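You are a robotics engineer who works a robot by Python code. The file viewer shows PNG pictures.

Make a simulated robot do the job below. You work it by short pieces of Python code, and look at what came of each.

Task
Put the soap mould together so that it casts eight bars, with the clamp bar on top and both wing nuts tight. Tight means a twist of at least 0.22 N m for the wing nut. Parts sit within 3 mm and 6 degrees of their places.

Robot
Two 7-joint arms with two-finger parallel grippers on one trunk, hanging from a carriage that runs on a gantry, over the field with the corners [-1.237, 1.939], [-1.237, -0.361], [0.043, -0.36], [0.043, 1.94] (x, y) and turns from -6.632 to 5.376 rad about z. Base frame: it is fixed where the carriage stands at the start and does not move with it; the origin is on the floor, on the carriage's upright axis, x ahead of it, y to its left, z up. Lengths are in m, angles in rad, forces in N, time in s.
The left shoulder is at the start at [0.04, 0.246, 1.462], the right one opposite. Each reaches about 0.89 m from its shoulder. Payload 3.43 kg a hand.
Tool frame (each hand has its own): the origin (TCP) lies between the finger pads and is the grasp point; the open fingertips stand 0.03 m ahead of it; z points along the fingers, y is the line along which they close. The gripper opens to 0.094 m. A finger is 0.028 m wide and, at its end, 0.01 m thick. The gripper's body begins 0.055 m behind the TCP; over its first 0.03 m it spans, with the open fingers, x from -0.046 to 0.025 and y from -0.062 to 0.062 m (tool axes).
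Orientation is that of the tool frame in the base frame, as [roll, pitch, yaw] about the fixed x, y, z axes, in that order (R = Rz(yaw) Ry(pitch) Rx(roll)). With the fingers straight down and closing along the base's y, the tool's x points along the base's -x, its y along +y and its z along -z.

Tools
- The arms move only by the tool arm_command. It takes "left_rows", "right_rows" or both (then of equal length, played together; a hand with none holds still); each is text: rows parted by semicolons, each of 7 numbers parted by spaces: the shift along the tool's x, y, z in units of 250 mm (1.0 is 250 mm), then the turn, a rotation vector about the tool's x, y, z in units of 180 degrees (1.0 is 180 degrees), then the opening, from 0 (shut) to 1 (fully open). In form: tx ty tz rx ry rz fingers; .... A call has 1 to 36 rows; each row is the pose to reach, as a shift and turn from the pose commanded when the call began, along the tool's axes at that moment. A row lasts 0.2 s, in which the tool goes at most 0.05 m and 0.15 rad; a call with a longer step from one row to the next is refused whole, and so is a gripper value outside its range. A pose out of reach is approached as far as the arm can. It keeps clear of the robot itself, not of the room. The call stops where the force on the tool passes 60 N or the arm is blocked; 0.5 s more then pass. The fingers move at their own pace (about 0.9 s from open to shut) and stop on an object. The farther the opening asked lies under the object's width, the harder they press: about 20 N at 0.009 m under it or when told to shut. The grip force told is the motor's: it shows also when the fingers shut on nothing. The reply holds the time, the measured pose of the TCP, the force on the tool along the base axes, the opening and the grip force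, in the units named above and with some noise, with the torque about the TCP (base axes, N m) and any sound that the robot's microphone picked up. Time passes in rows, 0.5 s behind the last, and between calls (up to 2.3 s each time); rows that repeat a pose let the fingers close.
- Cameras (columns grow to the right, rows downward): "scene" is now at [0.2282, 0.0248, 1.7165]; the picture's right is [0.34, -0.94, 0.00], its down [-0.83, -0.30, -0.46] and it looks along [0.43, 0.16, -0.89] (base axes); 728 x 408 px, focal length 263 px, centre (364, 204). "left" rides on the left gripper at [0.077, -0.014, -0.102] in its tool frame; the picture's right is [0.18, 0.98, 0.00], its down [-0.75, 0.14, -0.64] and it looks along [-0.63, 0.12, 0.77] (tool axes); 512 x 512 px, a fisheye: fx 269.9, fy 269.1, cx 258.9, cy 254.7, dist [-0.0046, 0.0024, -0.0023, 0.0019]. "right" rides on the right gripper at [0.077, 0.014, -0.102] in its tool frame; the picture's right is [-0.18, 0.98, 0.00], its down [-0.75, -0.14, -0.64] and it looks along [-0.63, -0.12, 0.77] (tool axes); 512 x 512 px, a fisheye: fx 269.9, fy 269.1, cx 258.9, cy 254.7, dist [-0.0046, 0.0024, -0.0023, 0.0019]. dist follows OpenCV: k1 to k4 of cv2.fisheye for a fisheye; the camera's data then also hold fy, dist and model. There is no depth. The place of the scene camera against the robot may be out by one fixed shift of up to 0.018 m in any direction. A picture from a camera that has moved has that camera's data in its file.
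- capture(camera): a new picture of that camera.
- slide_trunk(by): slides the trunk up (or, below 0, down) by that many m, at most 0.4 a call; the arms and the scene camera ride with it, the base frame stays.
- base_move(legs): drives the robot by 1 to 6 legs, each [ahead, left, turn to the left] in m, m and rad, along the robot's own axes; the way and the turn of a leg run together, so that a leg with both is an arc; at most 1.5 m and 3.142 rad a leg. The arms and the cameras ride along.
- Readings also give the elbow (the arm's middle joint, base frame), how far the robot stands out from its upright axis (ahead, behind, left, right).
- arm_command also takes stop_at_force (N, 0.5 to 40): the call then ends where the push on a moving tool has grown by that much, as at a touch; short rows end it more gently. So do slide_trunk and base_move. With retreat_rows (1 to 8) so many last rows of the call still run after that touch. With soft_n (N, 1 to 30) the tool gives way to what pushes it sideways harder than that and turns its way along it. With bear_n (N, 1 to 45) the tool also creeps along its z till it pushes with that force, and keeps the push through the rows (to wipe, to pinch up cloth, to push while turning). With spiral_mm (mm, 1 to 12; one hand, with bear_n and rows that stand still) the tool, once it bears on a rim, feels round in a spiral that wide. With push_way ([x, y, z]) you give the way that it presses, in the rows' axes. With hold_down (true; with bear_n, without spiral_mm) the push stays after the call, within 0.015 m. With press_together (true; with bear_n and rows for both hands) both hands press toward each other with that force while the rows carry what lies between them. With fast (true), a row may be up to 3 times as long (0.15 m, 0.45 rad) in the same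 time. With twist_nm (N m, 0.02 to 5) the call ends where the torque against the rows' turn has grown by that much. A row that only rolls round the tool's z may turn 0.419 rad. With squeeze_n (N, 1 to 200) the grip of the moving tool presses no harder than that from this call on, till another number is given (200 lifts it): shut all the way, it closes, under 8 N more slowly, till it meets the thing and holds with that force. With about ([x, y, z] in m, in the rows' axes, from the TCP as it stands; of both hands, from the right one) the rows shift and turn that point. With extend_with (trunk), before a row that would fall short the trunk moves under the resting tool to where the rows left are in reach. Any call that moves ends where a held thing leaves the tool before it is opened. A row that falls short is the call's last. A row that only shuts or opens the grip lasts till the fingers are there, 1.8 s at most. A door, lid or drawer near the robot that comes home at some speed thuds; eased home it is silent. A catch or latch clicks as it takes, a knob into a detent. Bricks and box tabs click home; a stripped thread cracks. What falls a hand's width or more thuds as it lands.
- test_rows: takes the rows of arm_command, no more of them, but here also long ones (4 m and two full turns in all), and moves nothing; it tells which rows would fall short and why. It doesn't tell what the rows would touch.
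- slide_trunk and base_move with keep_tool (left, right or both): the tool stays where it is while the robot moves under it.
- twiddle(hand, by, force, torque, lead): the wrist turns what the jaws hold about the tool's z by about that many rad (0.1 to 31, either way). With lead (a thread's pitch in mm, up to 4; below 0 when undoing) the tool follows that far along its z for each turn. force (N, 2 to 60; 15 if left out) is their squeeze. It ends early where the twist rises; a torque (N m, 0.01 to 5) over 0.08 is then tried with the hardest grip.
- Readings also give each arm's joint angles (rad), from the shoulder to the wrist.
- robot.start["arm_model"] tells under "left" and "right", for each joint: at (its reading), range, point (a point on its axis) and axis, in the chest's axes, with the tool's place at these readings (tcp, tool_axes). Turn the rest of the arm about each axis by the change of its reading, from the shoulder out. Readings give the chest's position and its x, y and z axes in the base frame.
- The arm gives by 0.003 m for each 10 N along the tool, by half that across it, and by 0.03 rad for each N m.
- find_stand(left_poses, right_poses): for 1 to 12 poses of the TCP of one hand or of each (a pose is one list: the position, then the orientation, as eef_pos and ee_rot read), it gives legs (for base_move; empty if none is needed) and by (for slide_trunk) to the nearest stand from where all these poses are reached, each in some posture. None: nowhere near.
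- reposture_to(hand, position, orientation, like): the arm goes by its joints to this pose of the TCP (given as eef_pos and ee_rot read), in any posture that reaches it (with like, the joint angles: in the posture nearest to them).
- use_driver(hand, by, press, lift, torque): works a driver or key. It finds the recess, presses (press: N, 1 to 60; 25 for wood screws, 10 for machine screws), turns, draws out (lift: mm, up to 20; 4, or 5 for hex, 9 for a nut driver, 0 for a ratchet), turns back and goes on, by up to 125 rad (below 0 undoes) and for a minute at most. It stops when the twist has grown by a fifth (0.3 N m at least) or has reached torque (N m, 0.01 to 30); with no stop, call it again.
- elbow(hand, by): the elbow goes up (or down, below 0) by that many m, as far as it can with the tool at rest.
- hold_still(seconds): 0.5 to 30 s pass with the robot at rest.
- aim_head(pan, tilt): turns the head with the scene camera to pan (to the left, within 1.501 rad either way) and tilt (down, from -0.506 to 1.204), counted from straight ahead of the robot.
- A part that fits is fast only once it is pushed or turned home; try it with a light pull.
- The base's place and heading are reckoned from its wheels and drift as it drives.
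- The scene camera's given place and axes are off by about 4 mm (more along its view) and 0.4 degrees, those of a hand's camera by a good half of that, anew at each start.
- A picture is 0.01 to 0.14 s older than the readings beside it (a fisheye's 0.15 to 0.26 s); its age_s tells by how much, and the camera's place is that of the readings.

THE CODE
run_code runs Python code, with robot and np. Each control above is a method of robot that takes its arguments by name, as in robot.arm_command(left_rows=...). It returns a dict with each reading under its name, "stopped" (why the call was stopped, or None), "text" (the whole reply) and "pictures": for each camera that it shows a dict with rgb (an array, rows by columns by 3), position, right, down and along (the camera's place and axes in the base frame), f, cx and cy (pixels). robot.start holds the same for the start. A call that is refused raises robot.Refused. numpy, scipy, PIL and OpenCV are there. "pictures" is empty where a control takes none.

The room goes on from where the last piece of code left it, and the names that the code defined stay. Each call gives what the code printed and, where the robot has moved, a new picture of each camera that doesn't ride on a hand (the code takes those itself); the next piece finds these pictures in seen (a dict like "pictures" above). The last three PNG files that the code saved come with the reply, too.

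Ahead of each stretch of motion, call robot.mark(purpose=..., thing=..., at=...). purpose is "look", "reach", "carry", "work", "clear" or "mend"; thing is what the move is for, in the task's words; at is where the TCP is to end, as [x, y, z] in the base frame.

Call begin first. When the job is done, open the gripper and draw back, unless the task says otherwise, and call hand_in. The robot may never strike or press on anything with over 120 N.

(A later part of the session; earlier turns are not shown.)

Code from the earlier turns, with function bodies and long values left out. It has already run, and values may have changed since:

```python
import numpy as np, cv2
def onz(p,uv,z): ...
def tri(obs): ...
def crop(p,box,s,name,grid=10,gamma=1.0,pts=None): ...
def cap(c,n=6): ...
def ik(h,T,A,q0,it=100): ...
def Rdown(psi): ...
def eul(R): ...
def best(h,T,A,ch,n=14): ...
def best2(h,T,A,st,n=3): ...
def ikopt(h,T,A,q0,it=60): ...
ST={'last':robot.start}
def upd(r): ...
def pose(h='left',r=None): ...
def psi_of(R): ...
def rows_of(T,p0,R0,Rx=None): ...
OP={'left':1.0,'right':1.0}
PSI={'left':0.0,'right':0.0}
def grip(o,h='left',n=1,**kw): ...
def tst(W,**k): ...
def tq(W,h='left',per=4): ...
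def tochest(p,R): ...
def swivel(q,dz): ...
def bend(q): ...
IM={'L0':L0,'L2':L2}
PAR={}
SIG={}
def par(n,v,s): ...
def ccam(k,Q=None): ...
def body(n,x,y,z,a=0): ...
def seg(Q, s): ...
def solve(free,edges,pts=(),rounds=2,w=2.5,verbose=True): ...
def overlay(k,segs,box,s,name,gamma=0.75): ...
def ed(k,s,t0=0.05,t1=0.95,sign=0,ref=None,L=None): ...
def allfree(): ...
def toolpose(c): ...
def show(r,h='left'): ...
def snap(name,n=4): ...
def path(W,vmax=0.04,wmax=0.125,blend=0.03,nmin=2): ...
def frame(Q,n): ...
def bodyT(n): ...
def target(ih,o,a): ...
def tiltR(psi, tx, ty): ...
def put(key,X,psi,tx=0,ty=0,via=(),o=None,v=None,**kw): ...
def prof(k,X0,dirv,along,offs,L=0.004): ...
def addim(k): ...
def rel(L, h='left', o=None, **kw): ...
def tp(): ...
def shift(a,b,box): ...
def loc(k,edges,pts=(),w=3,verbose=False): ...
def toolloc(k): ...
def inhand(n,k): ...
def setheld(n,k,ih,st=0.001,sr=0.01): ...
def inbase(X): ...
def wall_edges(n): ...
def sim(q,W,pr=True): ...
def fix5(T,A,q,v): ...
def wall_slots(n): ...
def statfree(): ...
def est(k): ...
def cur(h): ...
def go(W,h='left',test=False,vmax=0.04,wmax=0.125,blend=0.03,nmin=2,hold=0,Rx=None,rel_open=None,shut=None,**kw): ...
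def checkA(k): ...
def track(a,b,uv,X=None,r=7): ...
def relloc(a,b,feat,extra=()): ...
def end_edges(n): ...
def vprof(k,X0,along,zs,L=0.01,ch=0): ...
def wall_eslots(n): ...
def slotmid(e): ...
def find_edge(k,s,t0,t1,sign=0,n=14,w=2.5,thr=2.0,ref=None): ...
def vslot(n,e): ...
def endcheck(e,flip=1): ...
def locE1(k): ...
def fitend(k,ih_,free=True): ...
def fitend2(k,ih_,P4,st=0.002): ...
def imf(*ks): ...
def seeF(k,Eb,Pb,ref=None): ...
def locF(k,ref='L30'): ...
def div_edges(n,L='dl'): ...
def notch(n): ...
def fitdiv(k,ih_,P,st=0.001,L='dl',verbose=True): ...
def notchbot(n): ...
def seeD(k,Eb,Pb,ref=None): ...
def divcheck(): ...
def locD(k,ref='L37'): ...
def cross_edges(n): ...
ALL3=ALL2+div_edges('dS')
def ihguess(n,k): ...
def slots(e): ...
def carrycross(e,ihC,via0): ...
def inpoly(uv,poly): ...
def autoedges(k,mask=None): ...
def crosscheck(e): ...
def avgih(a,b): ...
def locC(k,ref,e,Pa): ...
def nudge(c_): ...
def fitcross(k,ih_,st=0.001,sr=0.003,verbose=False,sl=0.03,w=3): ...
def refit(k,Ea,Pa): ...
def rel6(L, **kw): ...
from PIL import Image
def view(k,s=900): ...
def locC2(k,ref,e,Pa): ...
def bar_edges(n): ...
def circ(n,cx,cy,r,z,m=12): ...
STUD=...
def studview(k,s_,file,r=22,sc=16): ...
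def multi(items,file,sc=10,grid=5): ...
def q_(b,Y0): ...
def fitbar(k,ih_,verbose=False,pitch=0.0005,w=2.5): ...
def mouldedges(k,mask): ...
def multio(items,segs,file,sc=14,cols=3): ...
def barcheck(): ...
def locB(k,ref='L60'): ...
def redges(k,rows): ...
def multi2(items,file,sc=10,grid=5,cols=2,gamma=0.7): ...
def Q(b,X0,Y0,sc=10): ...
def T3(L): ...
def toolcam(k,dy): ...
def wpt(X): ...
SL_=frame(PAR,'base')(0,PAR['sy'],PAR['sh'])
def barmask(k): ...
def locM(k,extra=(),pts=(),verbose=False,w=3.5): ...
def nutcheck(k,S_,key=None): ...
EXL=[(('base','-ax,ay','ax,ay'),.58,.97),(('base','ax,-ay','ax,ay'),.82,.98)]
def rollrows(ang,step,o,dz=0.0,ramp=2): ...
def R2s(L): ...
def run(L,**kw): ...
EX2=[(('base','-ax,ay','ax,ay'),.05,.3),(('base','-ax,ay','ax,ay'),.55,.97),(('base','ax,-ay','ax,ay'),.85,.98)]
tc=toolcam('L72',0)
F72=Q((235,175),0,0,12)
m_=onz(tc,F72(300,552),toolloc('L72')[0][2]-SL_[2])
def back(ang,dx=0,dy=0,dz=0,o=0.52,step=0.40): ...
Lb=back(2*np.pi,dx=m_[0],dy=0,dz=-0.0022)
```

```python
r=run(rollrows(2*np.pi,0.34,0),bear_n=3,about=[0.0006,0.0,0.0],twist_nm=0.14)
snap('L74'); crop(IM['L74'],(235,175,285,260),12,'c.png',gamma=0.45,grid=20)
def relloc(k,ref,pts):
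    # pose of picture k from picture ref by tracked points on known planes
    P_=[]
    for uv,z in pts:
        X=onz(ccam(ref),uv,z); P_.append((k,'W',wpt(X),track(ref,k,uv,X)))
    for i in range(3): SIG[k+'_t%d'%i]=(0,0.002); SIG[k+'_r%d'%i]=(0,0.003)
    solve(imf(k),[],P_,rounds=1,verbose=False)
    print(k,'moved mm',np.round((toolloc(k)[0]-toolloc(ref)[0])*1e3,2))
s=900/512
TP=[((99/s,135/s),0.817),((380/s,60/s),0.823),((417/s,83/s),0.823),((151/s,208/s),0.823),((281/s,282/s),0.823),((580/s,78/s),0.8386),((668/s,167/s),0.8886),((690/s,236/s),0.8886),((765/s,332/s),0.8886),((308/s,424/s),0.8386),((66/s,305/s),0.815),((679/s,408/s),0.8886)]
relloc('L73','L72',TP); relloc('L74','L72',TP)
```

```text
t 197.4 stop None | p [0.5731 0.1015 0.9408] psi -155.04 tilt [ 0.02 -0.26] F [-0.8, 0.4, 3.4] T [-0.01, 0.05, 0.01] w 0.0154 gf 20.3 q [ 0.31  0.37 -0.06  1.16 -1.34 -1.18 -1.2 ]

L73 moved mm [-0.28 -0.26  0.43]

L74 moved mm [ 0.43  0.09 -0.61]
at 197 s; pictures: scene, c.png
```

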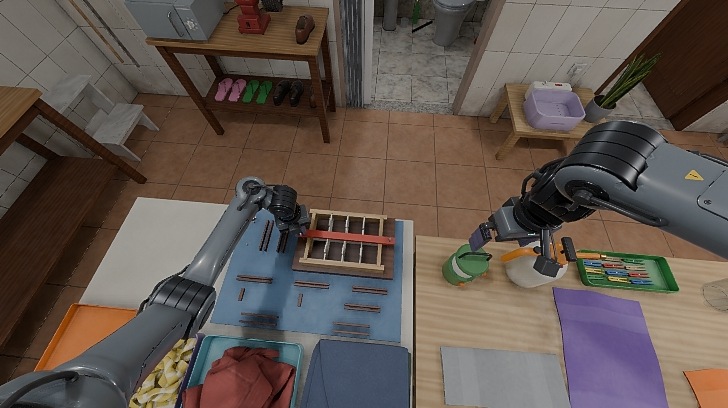

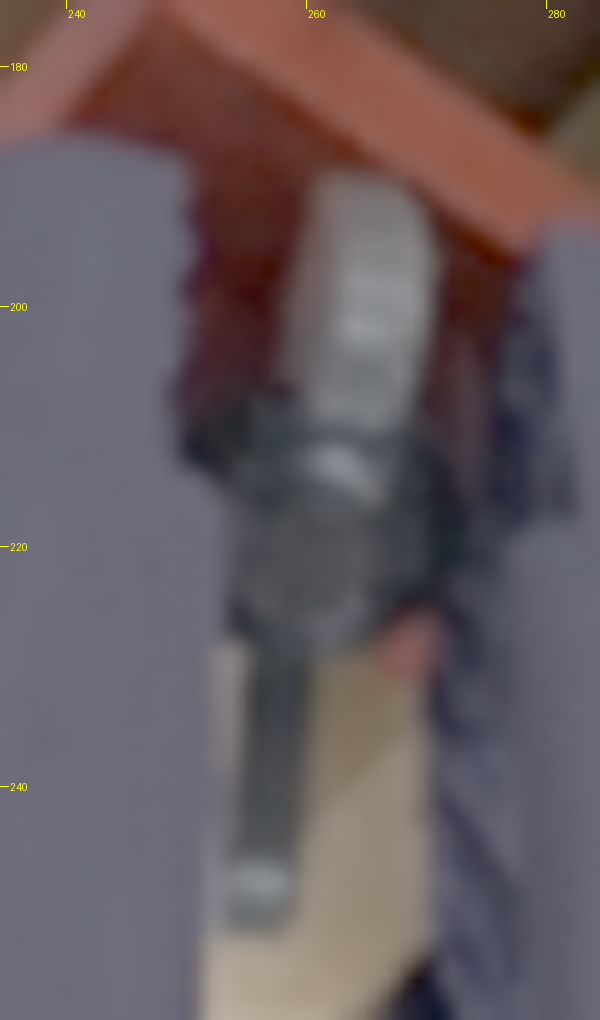

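```python
nL=75
for i in range(2):
    r=run(back(2*np.pi,dx=0.0004 if i==0 else 0.0,dz=-0.0030 if i==0 else -0.0012))
    snap('L%d'%nL); relloc('L%d'%nL,'L72',TP); nL+=1
    if r['stopped'] or not 0.0145<r['left_grip_width']<0.0165: break
    r=run(rollrows(2*np.pi,0.34,0),bear_n=3,about=[0.0005,0.0,0.0],twist_nm=0.14)
    snap('L%d'%nL); nL+=1
    if r['stopped']: break
    relloc('L%d'%(nL-1),'L72',TP)
multi2([('L%d'%j,(235,175,285,260)) for j in range(75,nL)],'c.png',sc=8,cols=nL-75,gamma=0.45,grid=20)
```

```text
t 203.8 stop None | p [0.5737 0.1021 0.9428] psi -154.87 tilt [ 0.05 -0.06] F [1.6, -1.0, -0.9] T [-0.01, -0.03, -0.01] w 0.0147 gf 20.4 q [ 0.34 -0.12  0.26  1.2   1.25 -1.37  2.38]

L75 moved mm [-0.37 -0.16  1.67]
t 208.2 stop None | p [0.5736 0.1024 0.9413] psi -154.89 tilt [-0.08 -0.16] F [0.2, 0.2, 0.8] T [-0.01, -0.01, -0.01] w 0.0147 gf 20.2 q [ 0.31  0.37 -0.04  1.16 -1.35 -1.19 -1.2 ]

L76 moved mm [0.63 0.21 0.52]
t 214.2 stop None | p [0.5742 0.1022 0.9418] psi -154.67 tilt [ 0.09 -0.1 ] F [0.7, 0.2, -0.7] T [-0.02, -0.02, -0.01] w 0.0145 gf 20.0 q [ 0.35 -0.12  0.26  1.2   1.26 -1.36  2.37]

L77 moved mm [ 0.02 -0.07  1.21]
at 214 s; pictures: scene, c.png
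```

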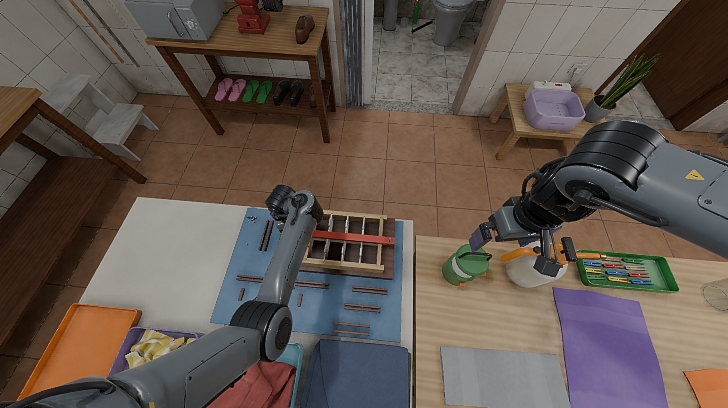

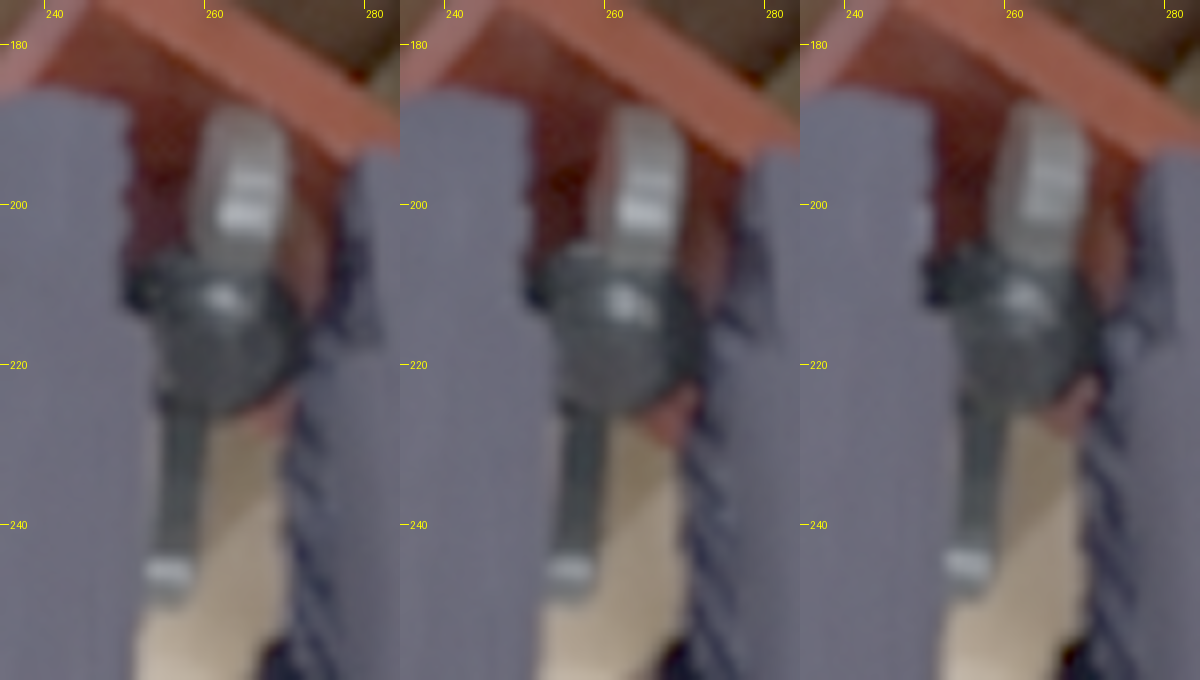

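```python
n0=nL
r=run(rollrows(2*np.pi,0.34,0),bear_n=3,about=[0.0003,0.0,0.0],twist_nm=0.14)
snap('L%d'%nL); nL+=1
if not r['stopped']:
    relloc('L%d'%(nL-1),'L72',TP)
    r=run(back(2*np.pi,dz=0.0002))
    snap('L%d'%nL); relloc('L%d'%nL,'L72',TP); nL+=1
    if not r['stopped'] and 0.0135<r['left_grip_width']<0.0165:
        r=run(rollrows(2*np.pi,0.30,0),bear_n=3,about=[0.0003,0.0,0.0],twist_nm=0.14)
        snap('L%d'%nL); nL+=1
multi2([('L%d'%j,(235,175,285,260)) for j in range(n0,nL)],'c.png',sc=8,cols=nL-n0,gamma=0.45,grid=20)
```

```text
t 218.8 stop None | p [0.5742 0.1022 0.9403] psi -155.09 tilt [ 0.05 -0.41] F [-0.2, -0.9, 3.4] T [0.02, 0.08, 0.02] w 0.0144 gf 19.9 q [ 0.31  0.37 -0.04  1.16 -1.34 -1.2  -1.21]

L78 moved mm [1.04 1.04 1.34]
t 224.3 stop None | p [0.5737 0.1016 0.9397] psi -154.83 tilt [ 0.05 -0.42] F [-0.7, -0.5, -0.1] T [-0.03, 0.05, 0.0] w 0.015 gf 19.8 q [ 0.35 -0.13  0.29  1.19  1.24 -1.34  2.37]

L79 moved mm [-0.2 -0.2 -1.6]
t 227.7 stop stopped in row 14 (left hand): the torque grew by the amount asked; the commanded pose is now the measured one | p [0.5744 0.1023 0.9393] psi 3.77 tilt [ 0.02 -0.14] F [0.1, 0.1, 0.2] T [0.01, -0.02, -0.05] w 0.0149 gf 20.3 q [ 0.14  0.04  0.25  1.39 -0.27 -1.53  0.34]
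    ['stopped in row 14 (left hand): the torque grew by the amount asked; the commanded pose is now the measured one']
at 228 s; pictures: scene, c.png
```

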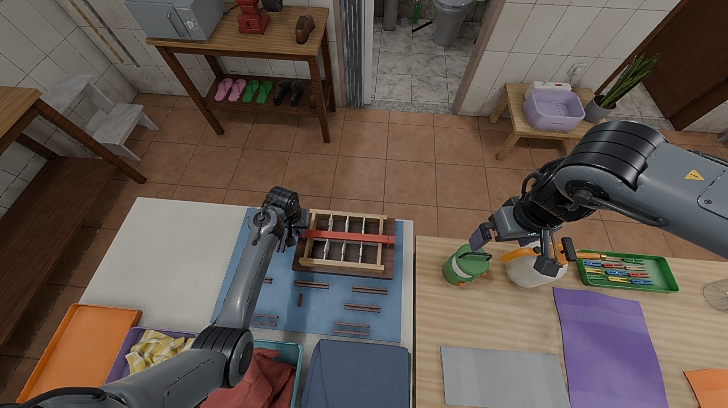

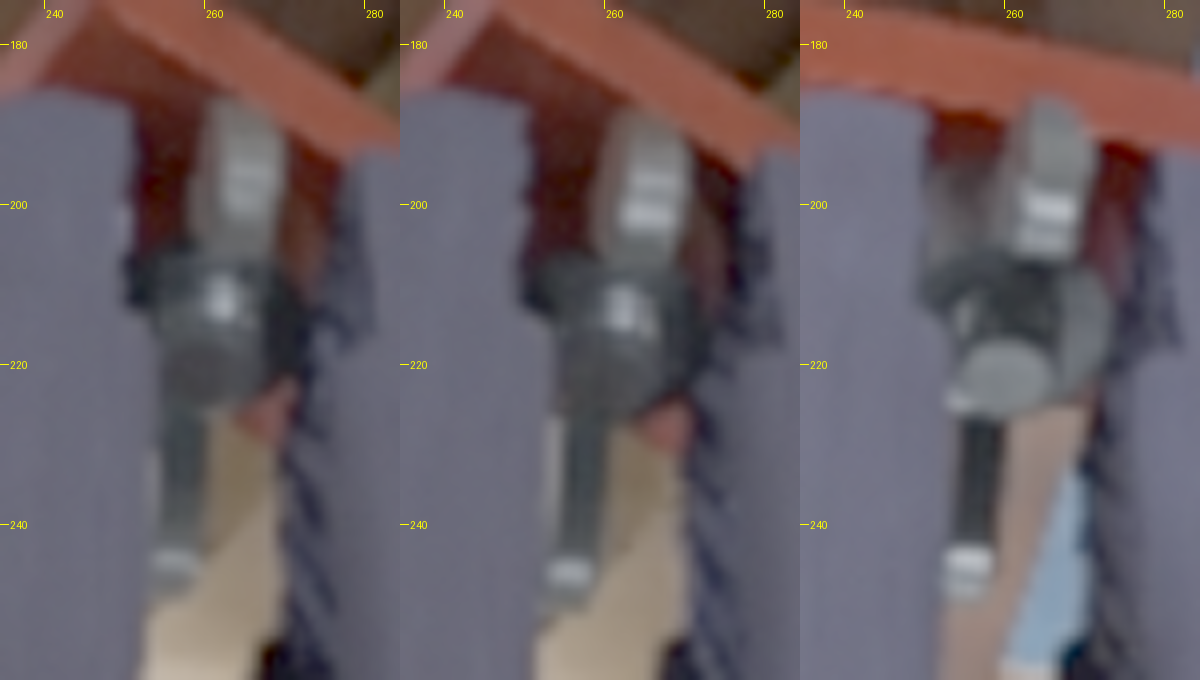

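```python
view('L80'); R2c=cap('right',6); crop(R2c,(340,140,510,230),7,'r.png',grid=20)
S=cap('scene',6); crop(S,(270,190,410,285),8,'s.png',grid=10,gamma=0.8)
locM('L80',[(('base','-ax,ay','ax,ay'),.05,.4),(('base','-ax,-ay','-ax,ay'),.85,.98)],verbose=True); nutcheck('L80',SL_,key=np.array([0,0,0.0328]))
print(ST['last']['text'][:400])
```

```text
L80 [0.5747 0.1031 0.9393]
L80 ('wN', 'wt,-wl', 'wt,wl') 14 med -0.30 sd 0.09
L80 ('wN', 'wt,-wl', 'wt,wl') 14 med 0.10 sd 0.16
L80 ('wN', '-wt,-wl', '-wt,wl') 14 med -0.05 sd 0.25
L80 ('wN', '-wt,wl', 'wt,wl') 14 med -0.41 sd 0.16
L80 ('wF', 'wt,-wl', 'wt,wl') 14 med -0.10 sd 0.11
L80 ('wF', 'wt,-wl', 'wt,wl') 14 med -0.00 sd 0.07
L80 ('wF', 'wt,-wl', 'wt,wl') 14 med -0.01 sd 0.08
L80 ('wF', 'wt,-wl', 'wt,wl') 14 med -0.01 sd 0.05
L80 ('wF', '-wt,-wl', '-wt,wl') 14 med -0.19 sd 0.28
L80 ('eL', '-el,-et', 'el,-et') 14 med -0.19 sd 0.17
L80 ('eL', '-el,-et', 'el,-et') 14 med -0.10 sd 0.16
L80 ('base', '-ax,ay', 'ax,ay') 14 med -0.09 sd 0.19
L80 ('base', '-ax,-ay', '-ax,ay') 14 med 0.04 sd 0.10

nut-stud mm [  0.7    0.24 -12.86] tilt [ 0.11 -0.11] psi 3.7 TCP [0.5737 0.1028 0.9386]
time: 227.7
left_eef_pos: [0.574, 0.1015, 0.9393]
left_ee_rot: [-3.14, -0.001, -3.077]
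left_ft_force: [0.1, 0.1, 0.2]
left_wrist_torque: [0.01, -0.02, -0.05]
left_grip_width: 0.0149
left_grasp_force: 20.3
left_joint angles: [0.138, 0.044, 0.251, 1.391, -0.274, -1.532, 0.337]
left_elbow: [0.2157, 0.1258, 1.1727]
right_eef_pos: [0.4769, -0.4064, 1.242]
right_ee_rot: [-3.139, -0.003, -2.948]
right_ft
at 228 s; pictures: L80_v.png, r.png, s.png
```

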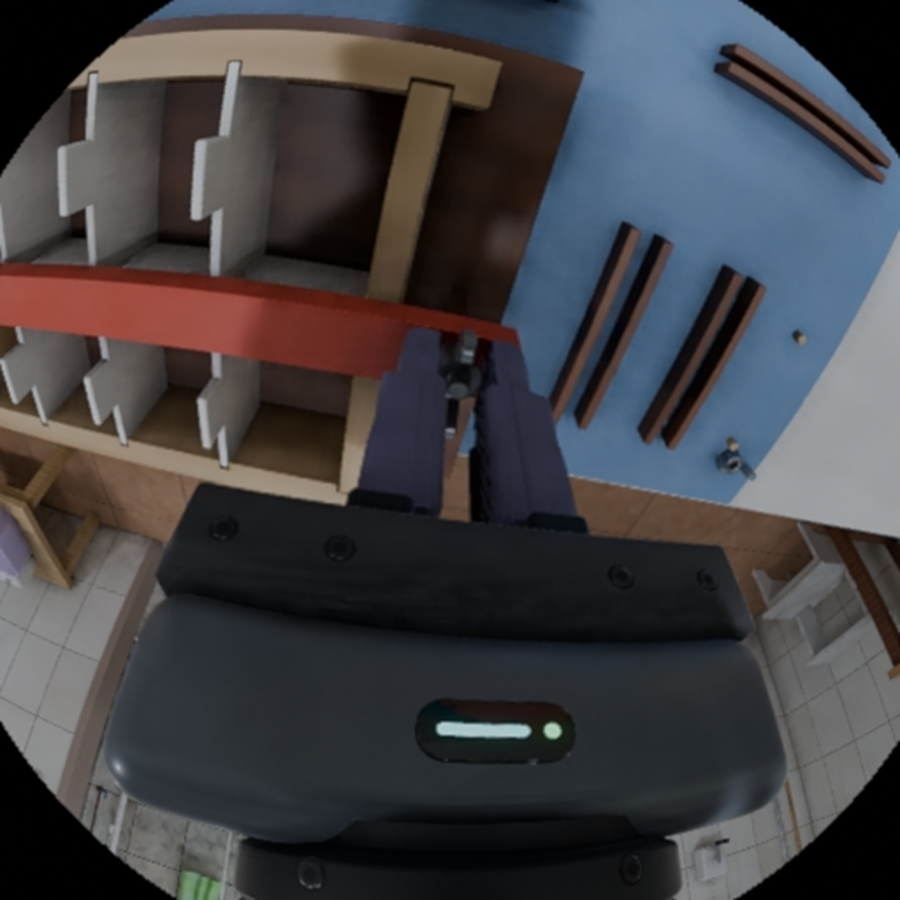

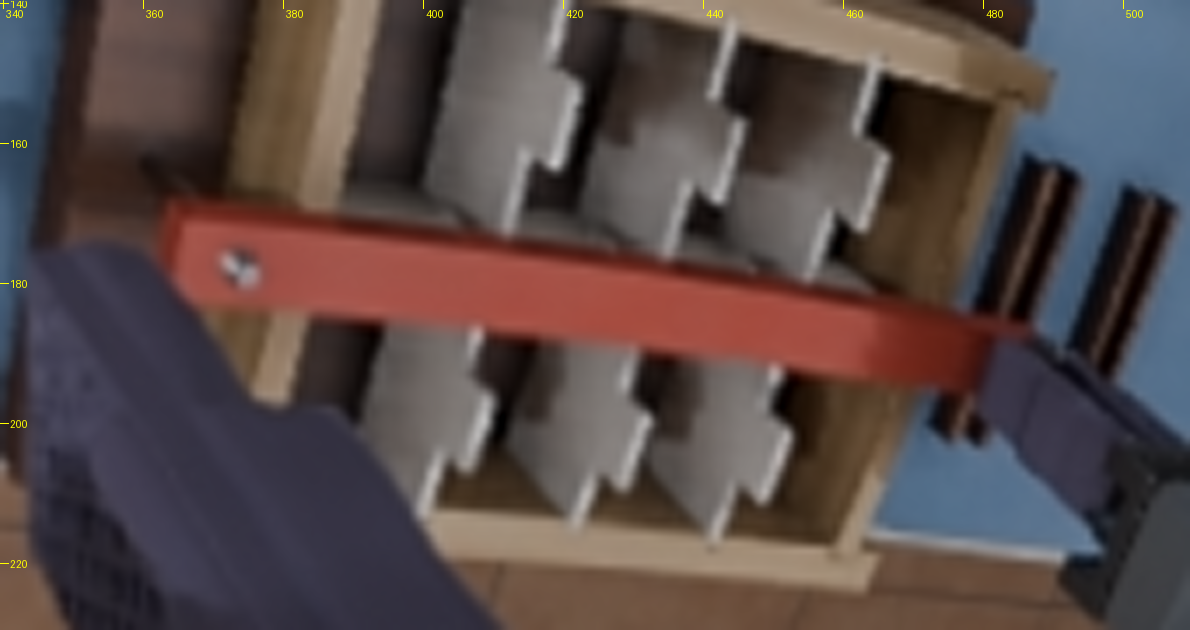

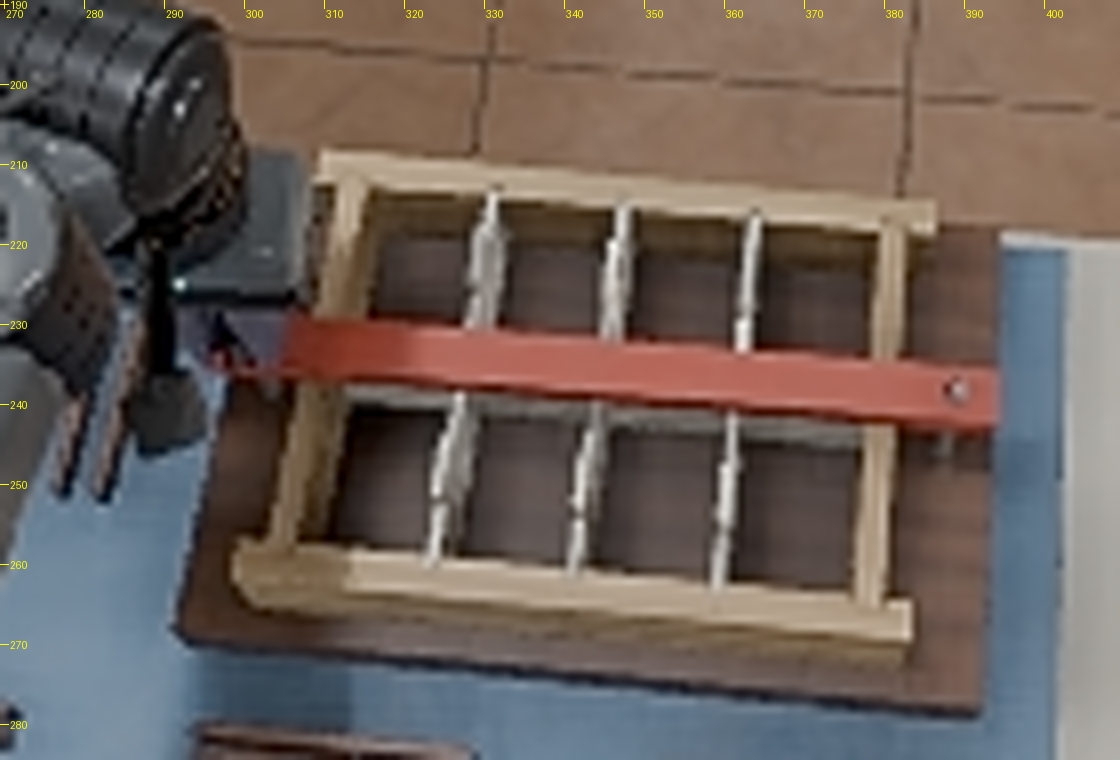

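```python
multi2([(k_,(425,315,475,365)) for k_ in ('L72','L74','L76','L78','L79')],'c.png',sc=9,cols=3,gamma=0.7,grid=10)
for a,v in zip(('x','y','z','a'),(PAR['base.x'],PAR['base.y'],0.8886+0.014,PAR['base.a'])): par('B.'+a,v,0.002)
par('B.rx',0,0.03); par('B.ry',0,0.005); PAR['bt']=0.014; PAR['bw']=0.012
BB=bar_edges('B')
overlay('L80',BB[:6],(0,130,310,230),4.5,'o.png')
```

```text
at 228 s; pictures: c.png, o.png
```

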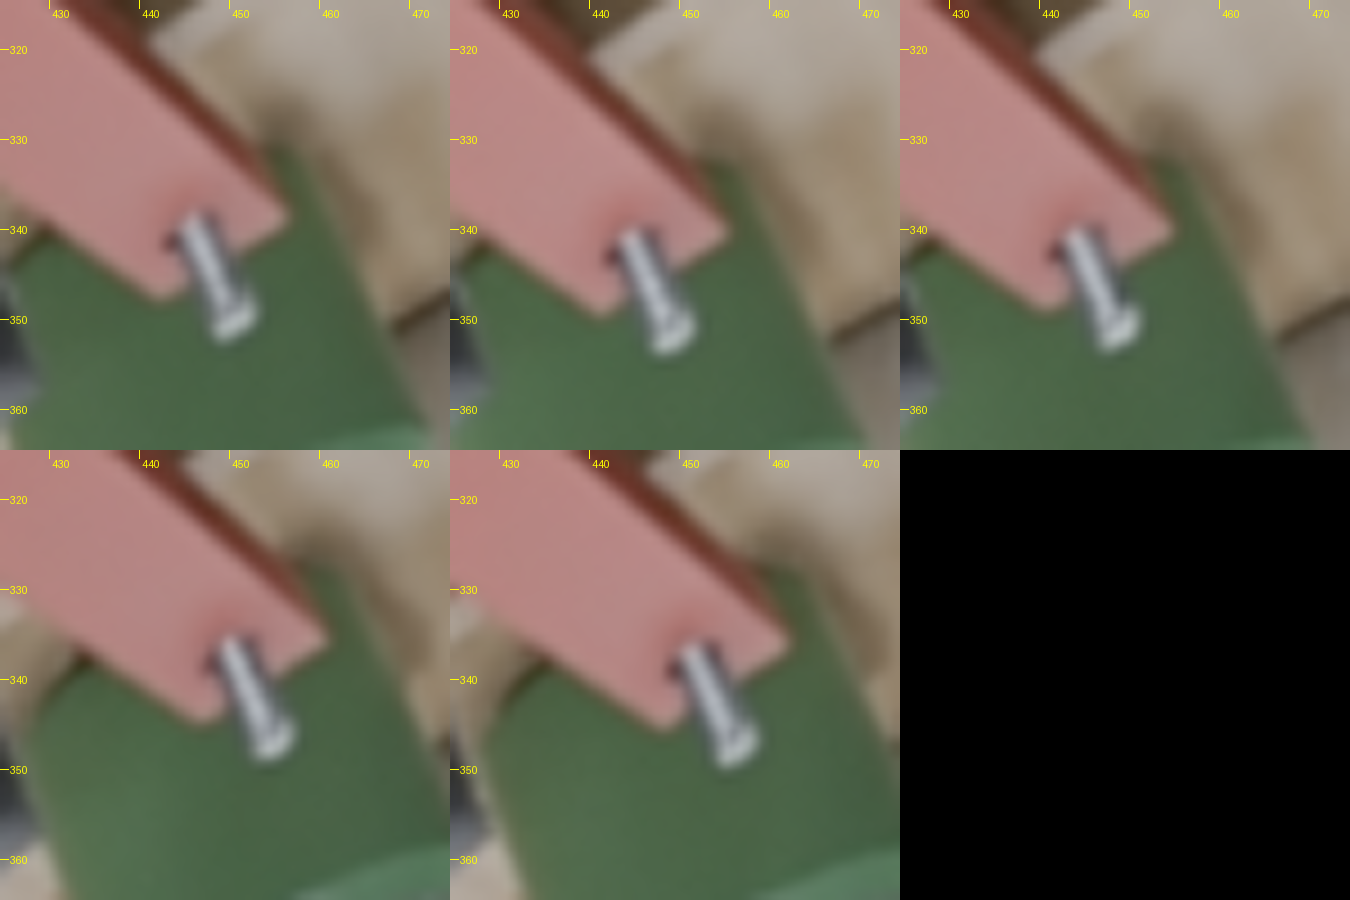

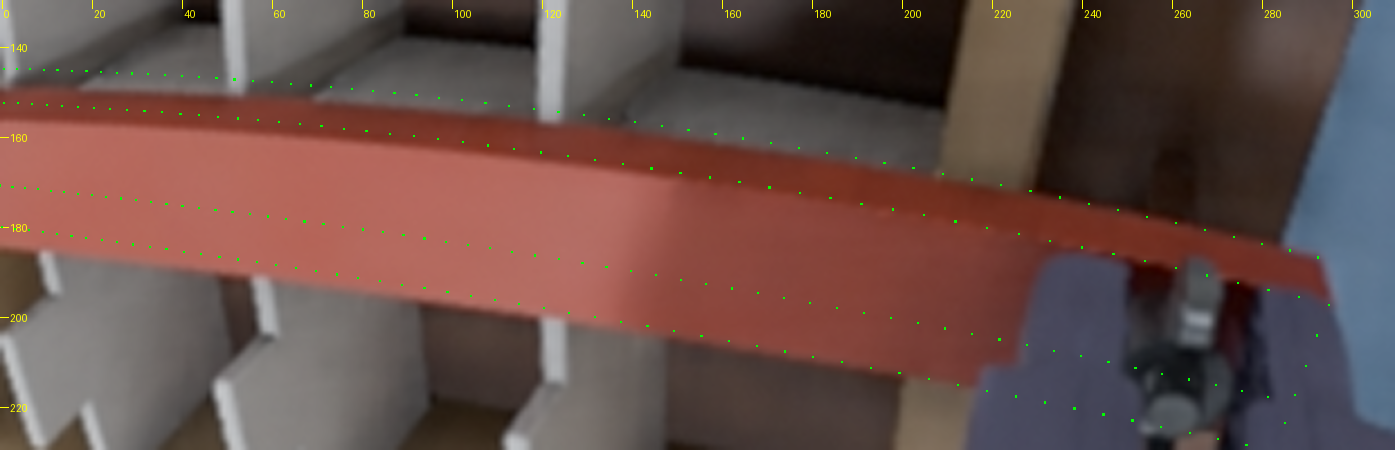

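```python
PAR['B.rx']=-0.024; PAR['B.z']=0.9026+0.003
SIG['B.x']=(PAR['base.x'],0.0006); SIG['B.a']=(0,0.003); SIG['B.rx']=(0,0.05); SIG['B.z']=(0.905,0.005)
EB=[]
for s_ in (BB[0],BB[1],BB[5]):
    for t0,t1 in ((.42,.6),(.6,.82)): ed('L80',s_,t0,t1,0,None,EB)
solve(['B.x','B.z','B.rx','B.a'],EB,[],rounds=3,w=2.5)
fB=frame(PAR,'B'); print([np.round((fB(0,y,-0.014)[2]-0.8886)*1e3,1) for y in (0.1522,0.1288,0,-0.1522)])
overlay('L80',BB[:6],(0,130,310,230),4.5,'o.png')
r=upd(robot.hold_still(seconds=0.5)) if False else None
```

```text
L80 ('B', 'bw,-bl', 'bw,bl') 14 med 0.03 sd 0.10
L80 ('B', 'bw,-bl', 'bw,bl') 14 med 0.01 sd 0.12
L80 ('B', '-bw,-bl', '-bw,bl') 14 med 0.11 sd 0.05
L80 ('B', '-bw,-bl', '-bw,bl') 14 med 0.21 sd 0.15
L80 ('B', '-bw,-bl,-bt', '-bw,bl,-bt') 14 med -0.44 sd 0.48
L80 ('B', '-bw,-bl,-bt', '-bw,bl,-bt') 14 med -0.35 sd 0.11
B.x 574.02±0.32; B.z 905.83±0.60; B.rx -35.85±5.76; B.a -0.22±2.79
[np.float64(-2.2), np.float64(-1.4), np.float64(3.2), np.float64(8.7)]
at 228 s; pictures: o.png
```

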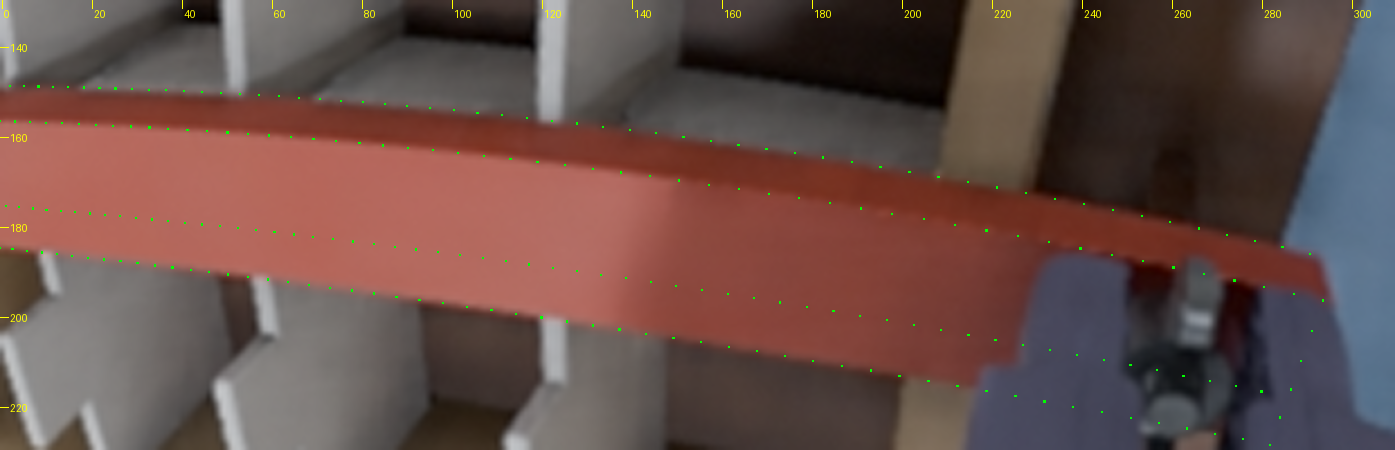

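```python
robot.mark(purpose='mend',thing='first wing nut',at=[0.573,0.1025,0.940])
r=run(rollrows(-np.radians(160),0.30,0,dz=-0.0005))
snap('L81'); view('L81')
locM('L81',EXL); nutcheck('L81',SL_,key=np.array([0,0,0.0328]))
PAR['B.rx']=0; PAR['B.z']=0.9026; PAR['B.x']=0.5735
overlay('L81',BB[:6],(280,90,512,260),5,'o.png')
R2c=cap('right',6); crop(R2c,(340,140,510,230),7,'r.png',grid=20)
```

```text
t 230.2 stop None | p [0.5731 0.1017 0.9399] psi 164.07 tilt [-0.05 -0.08] F [-2.2, 0.3, 2.1] T [0.01, 0.01, -0.05] w 0.0147 gf 19.7 q [ 0.28 -0.06  0.17  1.25  1.08 -1.45  1.9 ]
L81 [0.5725 0.1024 0.9406]

nut-stud mm [-2.2  -1.19 -9.58] tilt [-0.13 -0.33] psi 163.8 TCP [0.5709 0.1015 0.9419]
at 230 s; pictures: scene, L81_v.png, o.png, r.png
```

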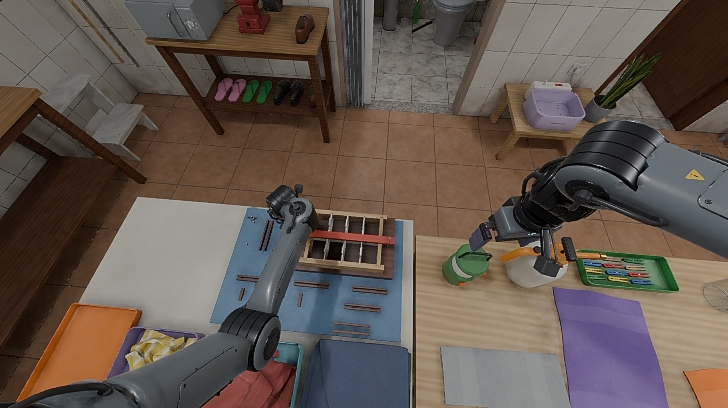

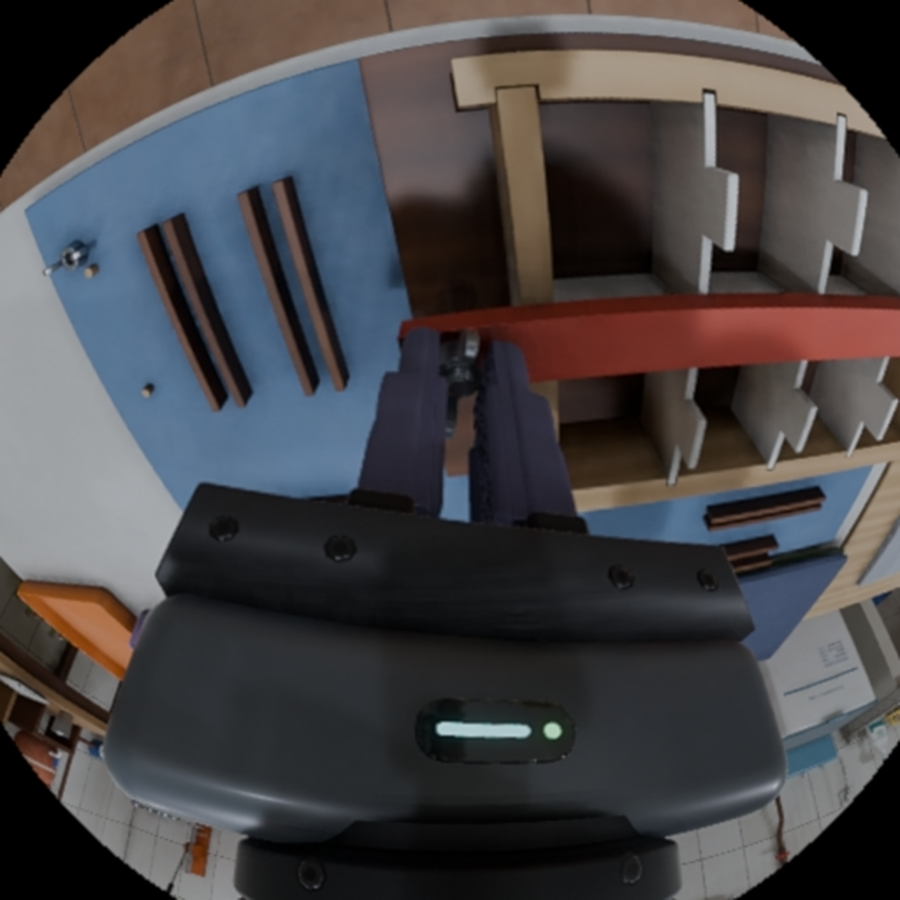

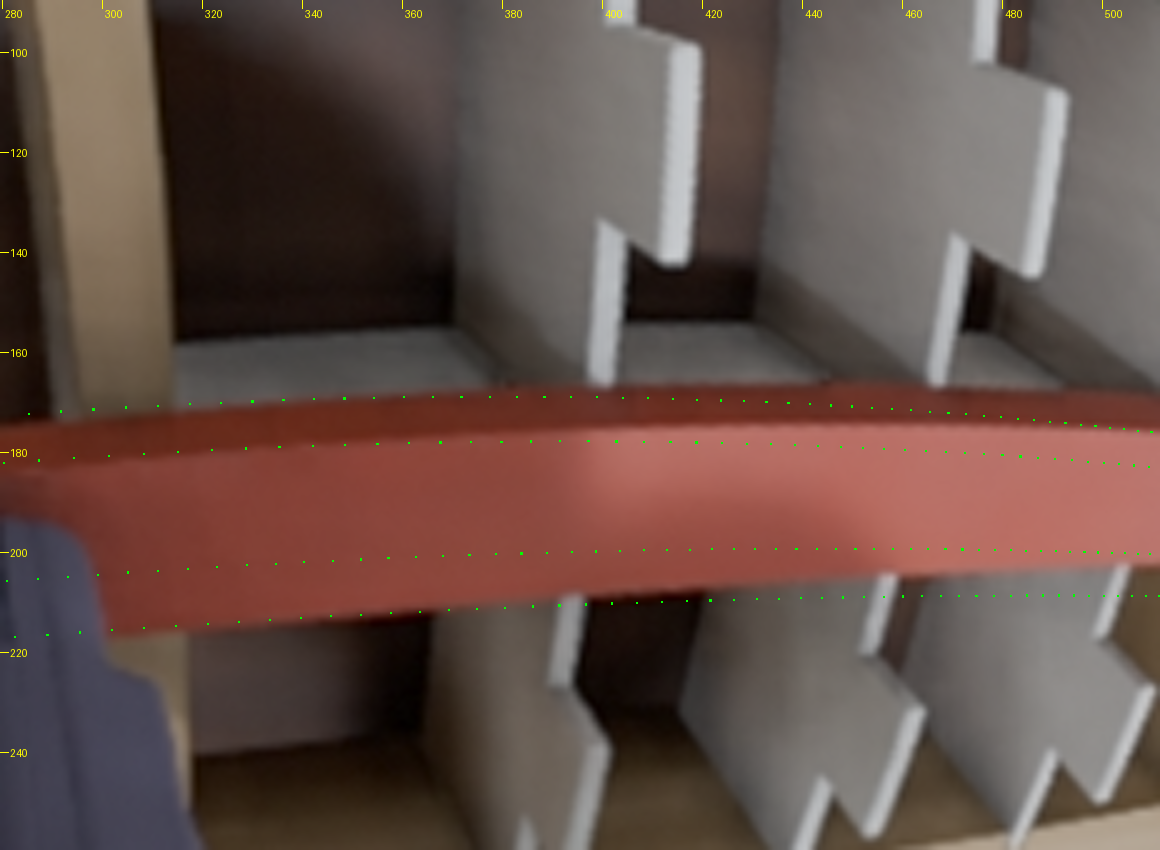

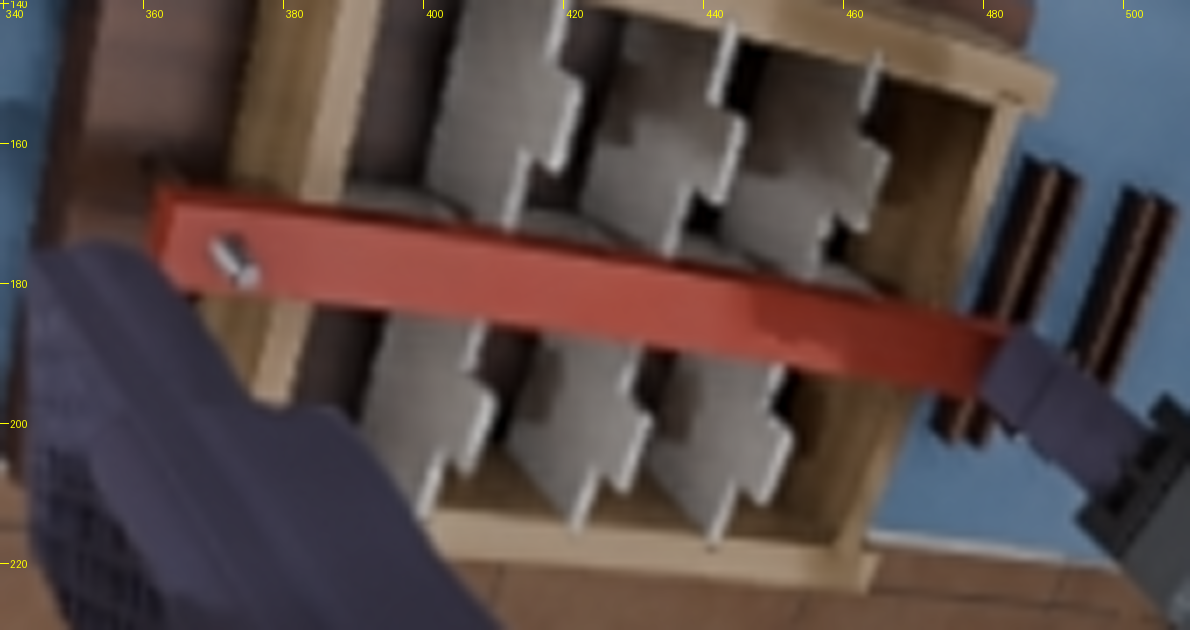

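```python
for k_ in ('L81',):
    for i in range(3): PAR[k_+'_t%d'%i]=0; PAR[k_+'_r%d'%i]=0
RAIL=[('W','0.5205,0.2504+%f,0.823'%d,'0.641,0.2504+%f,0.823'%d) for d in (-0.0135,-0.0075,0.0075,0.0135)]
overlay('L81',ALL3+RAIL+BB[:2],(0,0,512,310),2.7,'o.png')
def anag(a,b,file,box=(0,0,512,512),s=2):
    A_=IM[a]['rgb'].mean(2); B_=IM[b]['rgb'].mean(2); im=np.stack([A_,B_,B_],2); im=255*(np.clip(im,0,255)/255)**0.6
    im=im[box[1]:box[3],box[0]:box[2]]
    Image.fromarray(im.astype(np.uint8)).resize((int(im.shape[1]*s),int(im.shape[0]*s)),Image.LANCZOS).save(file)
anag('L76','L78','a.png',s=2.3)
for k_ in ('L74','L76','L77','L78','L79'):
    p_,R_=toolpose(IM[k_]); print(k_,p_,np.degrees(psi_of(R_)),np.degrees(R_[:2,2]),IM[k_].get('age_s'))
```

```text
L74 [0.573  0.1019 0.9417] -155.06300064625557 [ 0.01   -0.3123] 0.181
L76 [0.5738 0.1029 0.9416] -154.87676230756804 [-0.0459 -0.163 ] 0.175
L77 [0.5738 0.1023 0.9419] -154.66230343457232 [ 0.1628 -0.0451] 0.186
L78 [0.5738 0.1019 0.9403] -155.04830410172738 [ 0.0413 -0.4284] 0.17
L79 [0.5738 0.1016 0.9399] -154.80982477386826 [ 0.0592 -0.5104] 0.183
at 230 s; pictures: o.png, a.png
```

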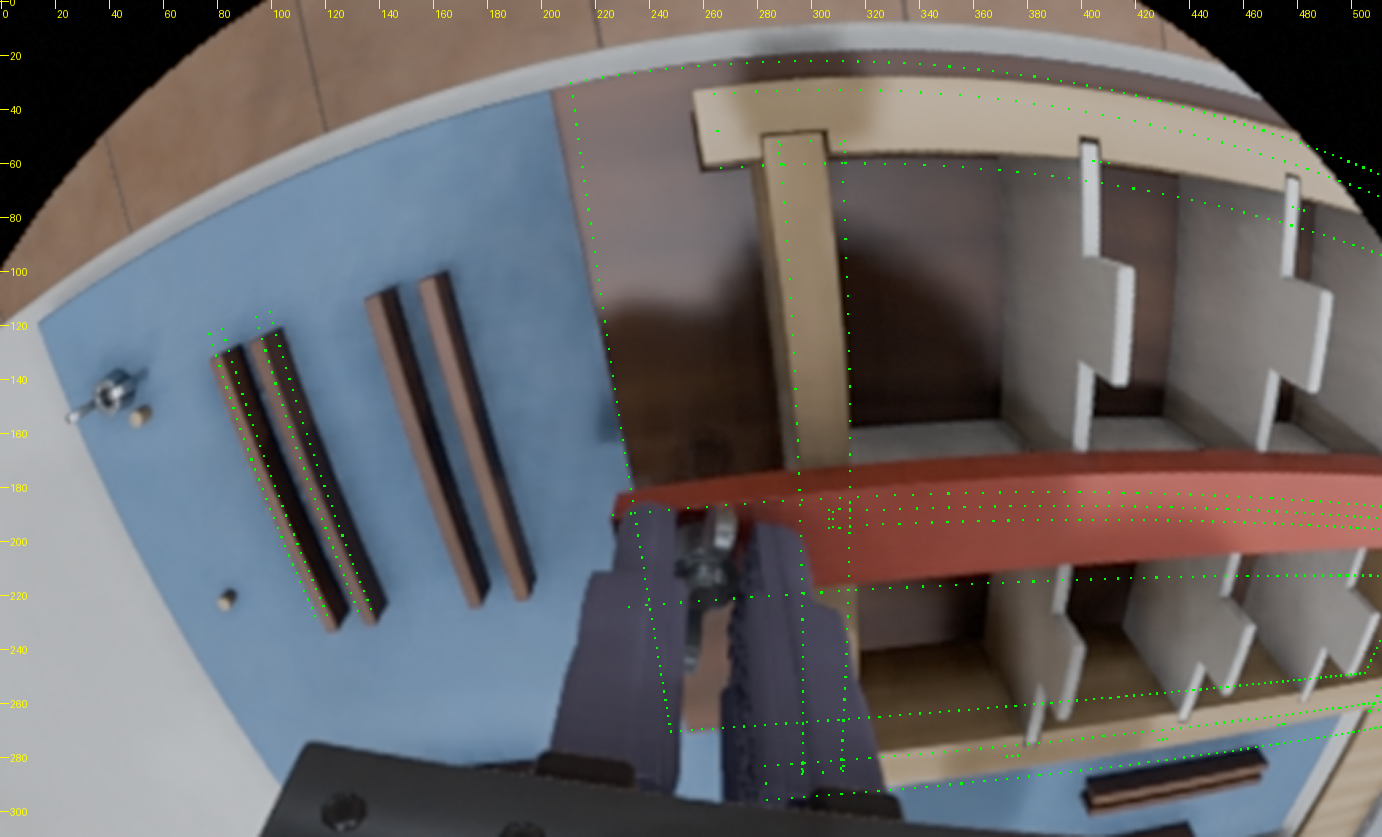

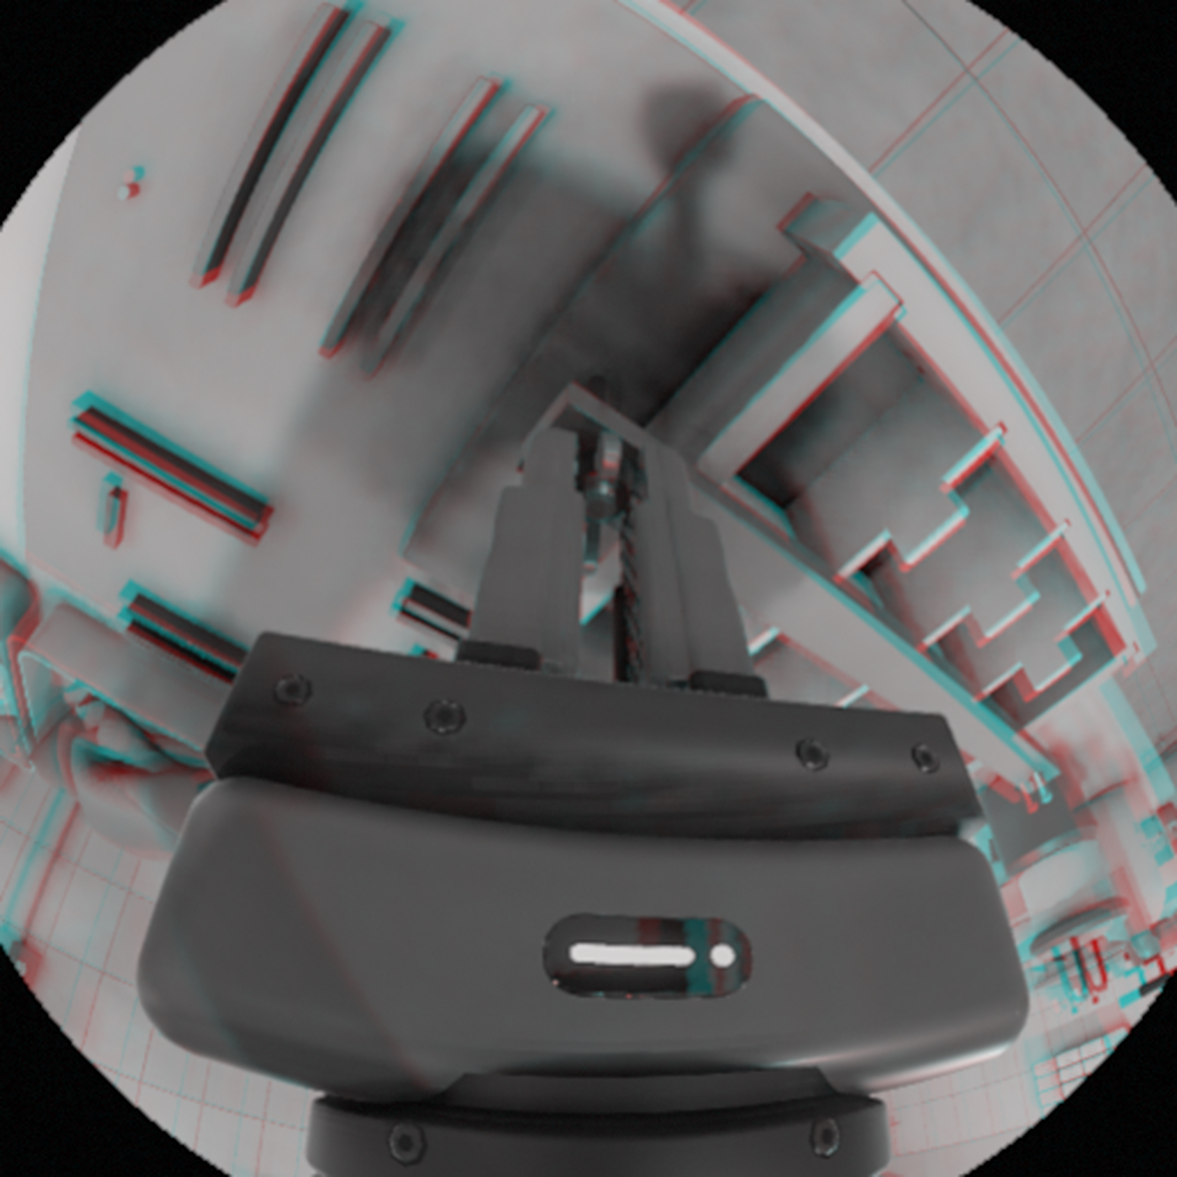

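```python
wingL=PSI['left']; print(np.degrees(wingL))
N2=np.array([PAR['nbx'],PAR['nby'],PAR['nbz']]); ps2=np.radians(1.6)
p,_=tp()
W=[(p[0],p[1],0.972,PSI['left'],0.28,0.02),(0.60,0.20,0.975,1.5,0.42),(N2[0],N2[1],0.948,ps2,0.53)]
T=go(W,test=True,rel_open=0.28,wmax=0.14)
robot.mark(purpose='reach',thing='second wing nut',at=[N2[0],N2[1],0.846])
r=go(W,rel_open=0.28,wmax=0.14)
r=upd(robot.slide_trunk(by=-0.06)); show(r); print(r['chest position'])
snap('L82'); view('L82')
crop(IM['L82'],(215,150,305,225),12,'c.png',grid=5,gamma=0.55)
```

```text
164.0717732953631
24 rows: every row is in reach
t 235.9 stop None | p [0.6457 0.3241 0.9465] psi 1.43 tilt [ 0.12 -0.16] F [0.0, -0.2, -0.6] T [0.0, 0.02, 0.02] w 0.0497 gf 0.1 q [ 0.42  0.35  0.55  0.86 -0.33 -1.39 -0.04]
t 237.2 stop None | p [0.6462 0.3232 0.887 ] psi 1.58 tilt [ 0.28 -0.17] F [0.3, 0.6, -0.8] T [0.02, 0.02, -0.02] w 0.0497 gf 0.1 q [ 0.42  0.36  0.55  0.85 -0.36 -1.38 -0.  ]
[0.0375, -0.1075, 1.4459]
L82 [0.6463 0.3239 0.8877]
at 237 s; pictures: scene, L82_v.png, c.png
```

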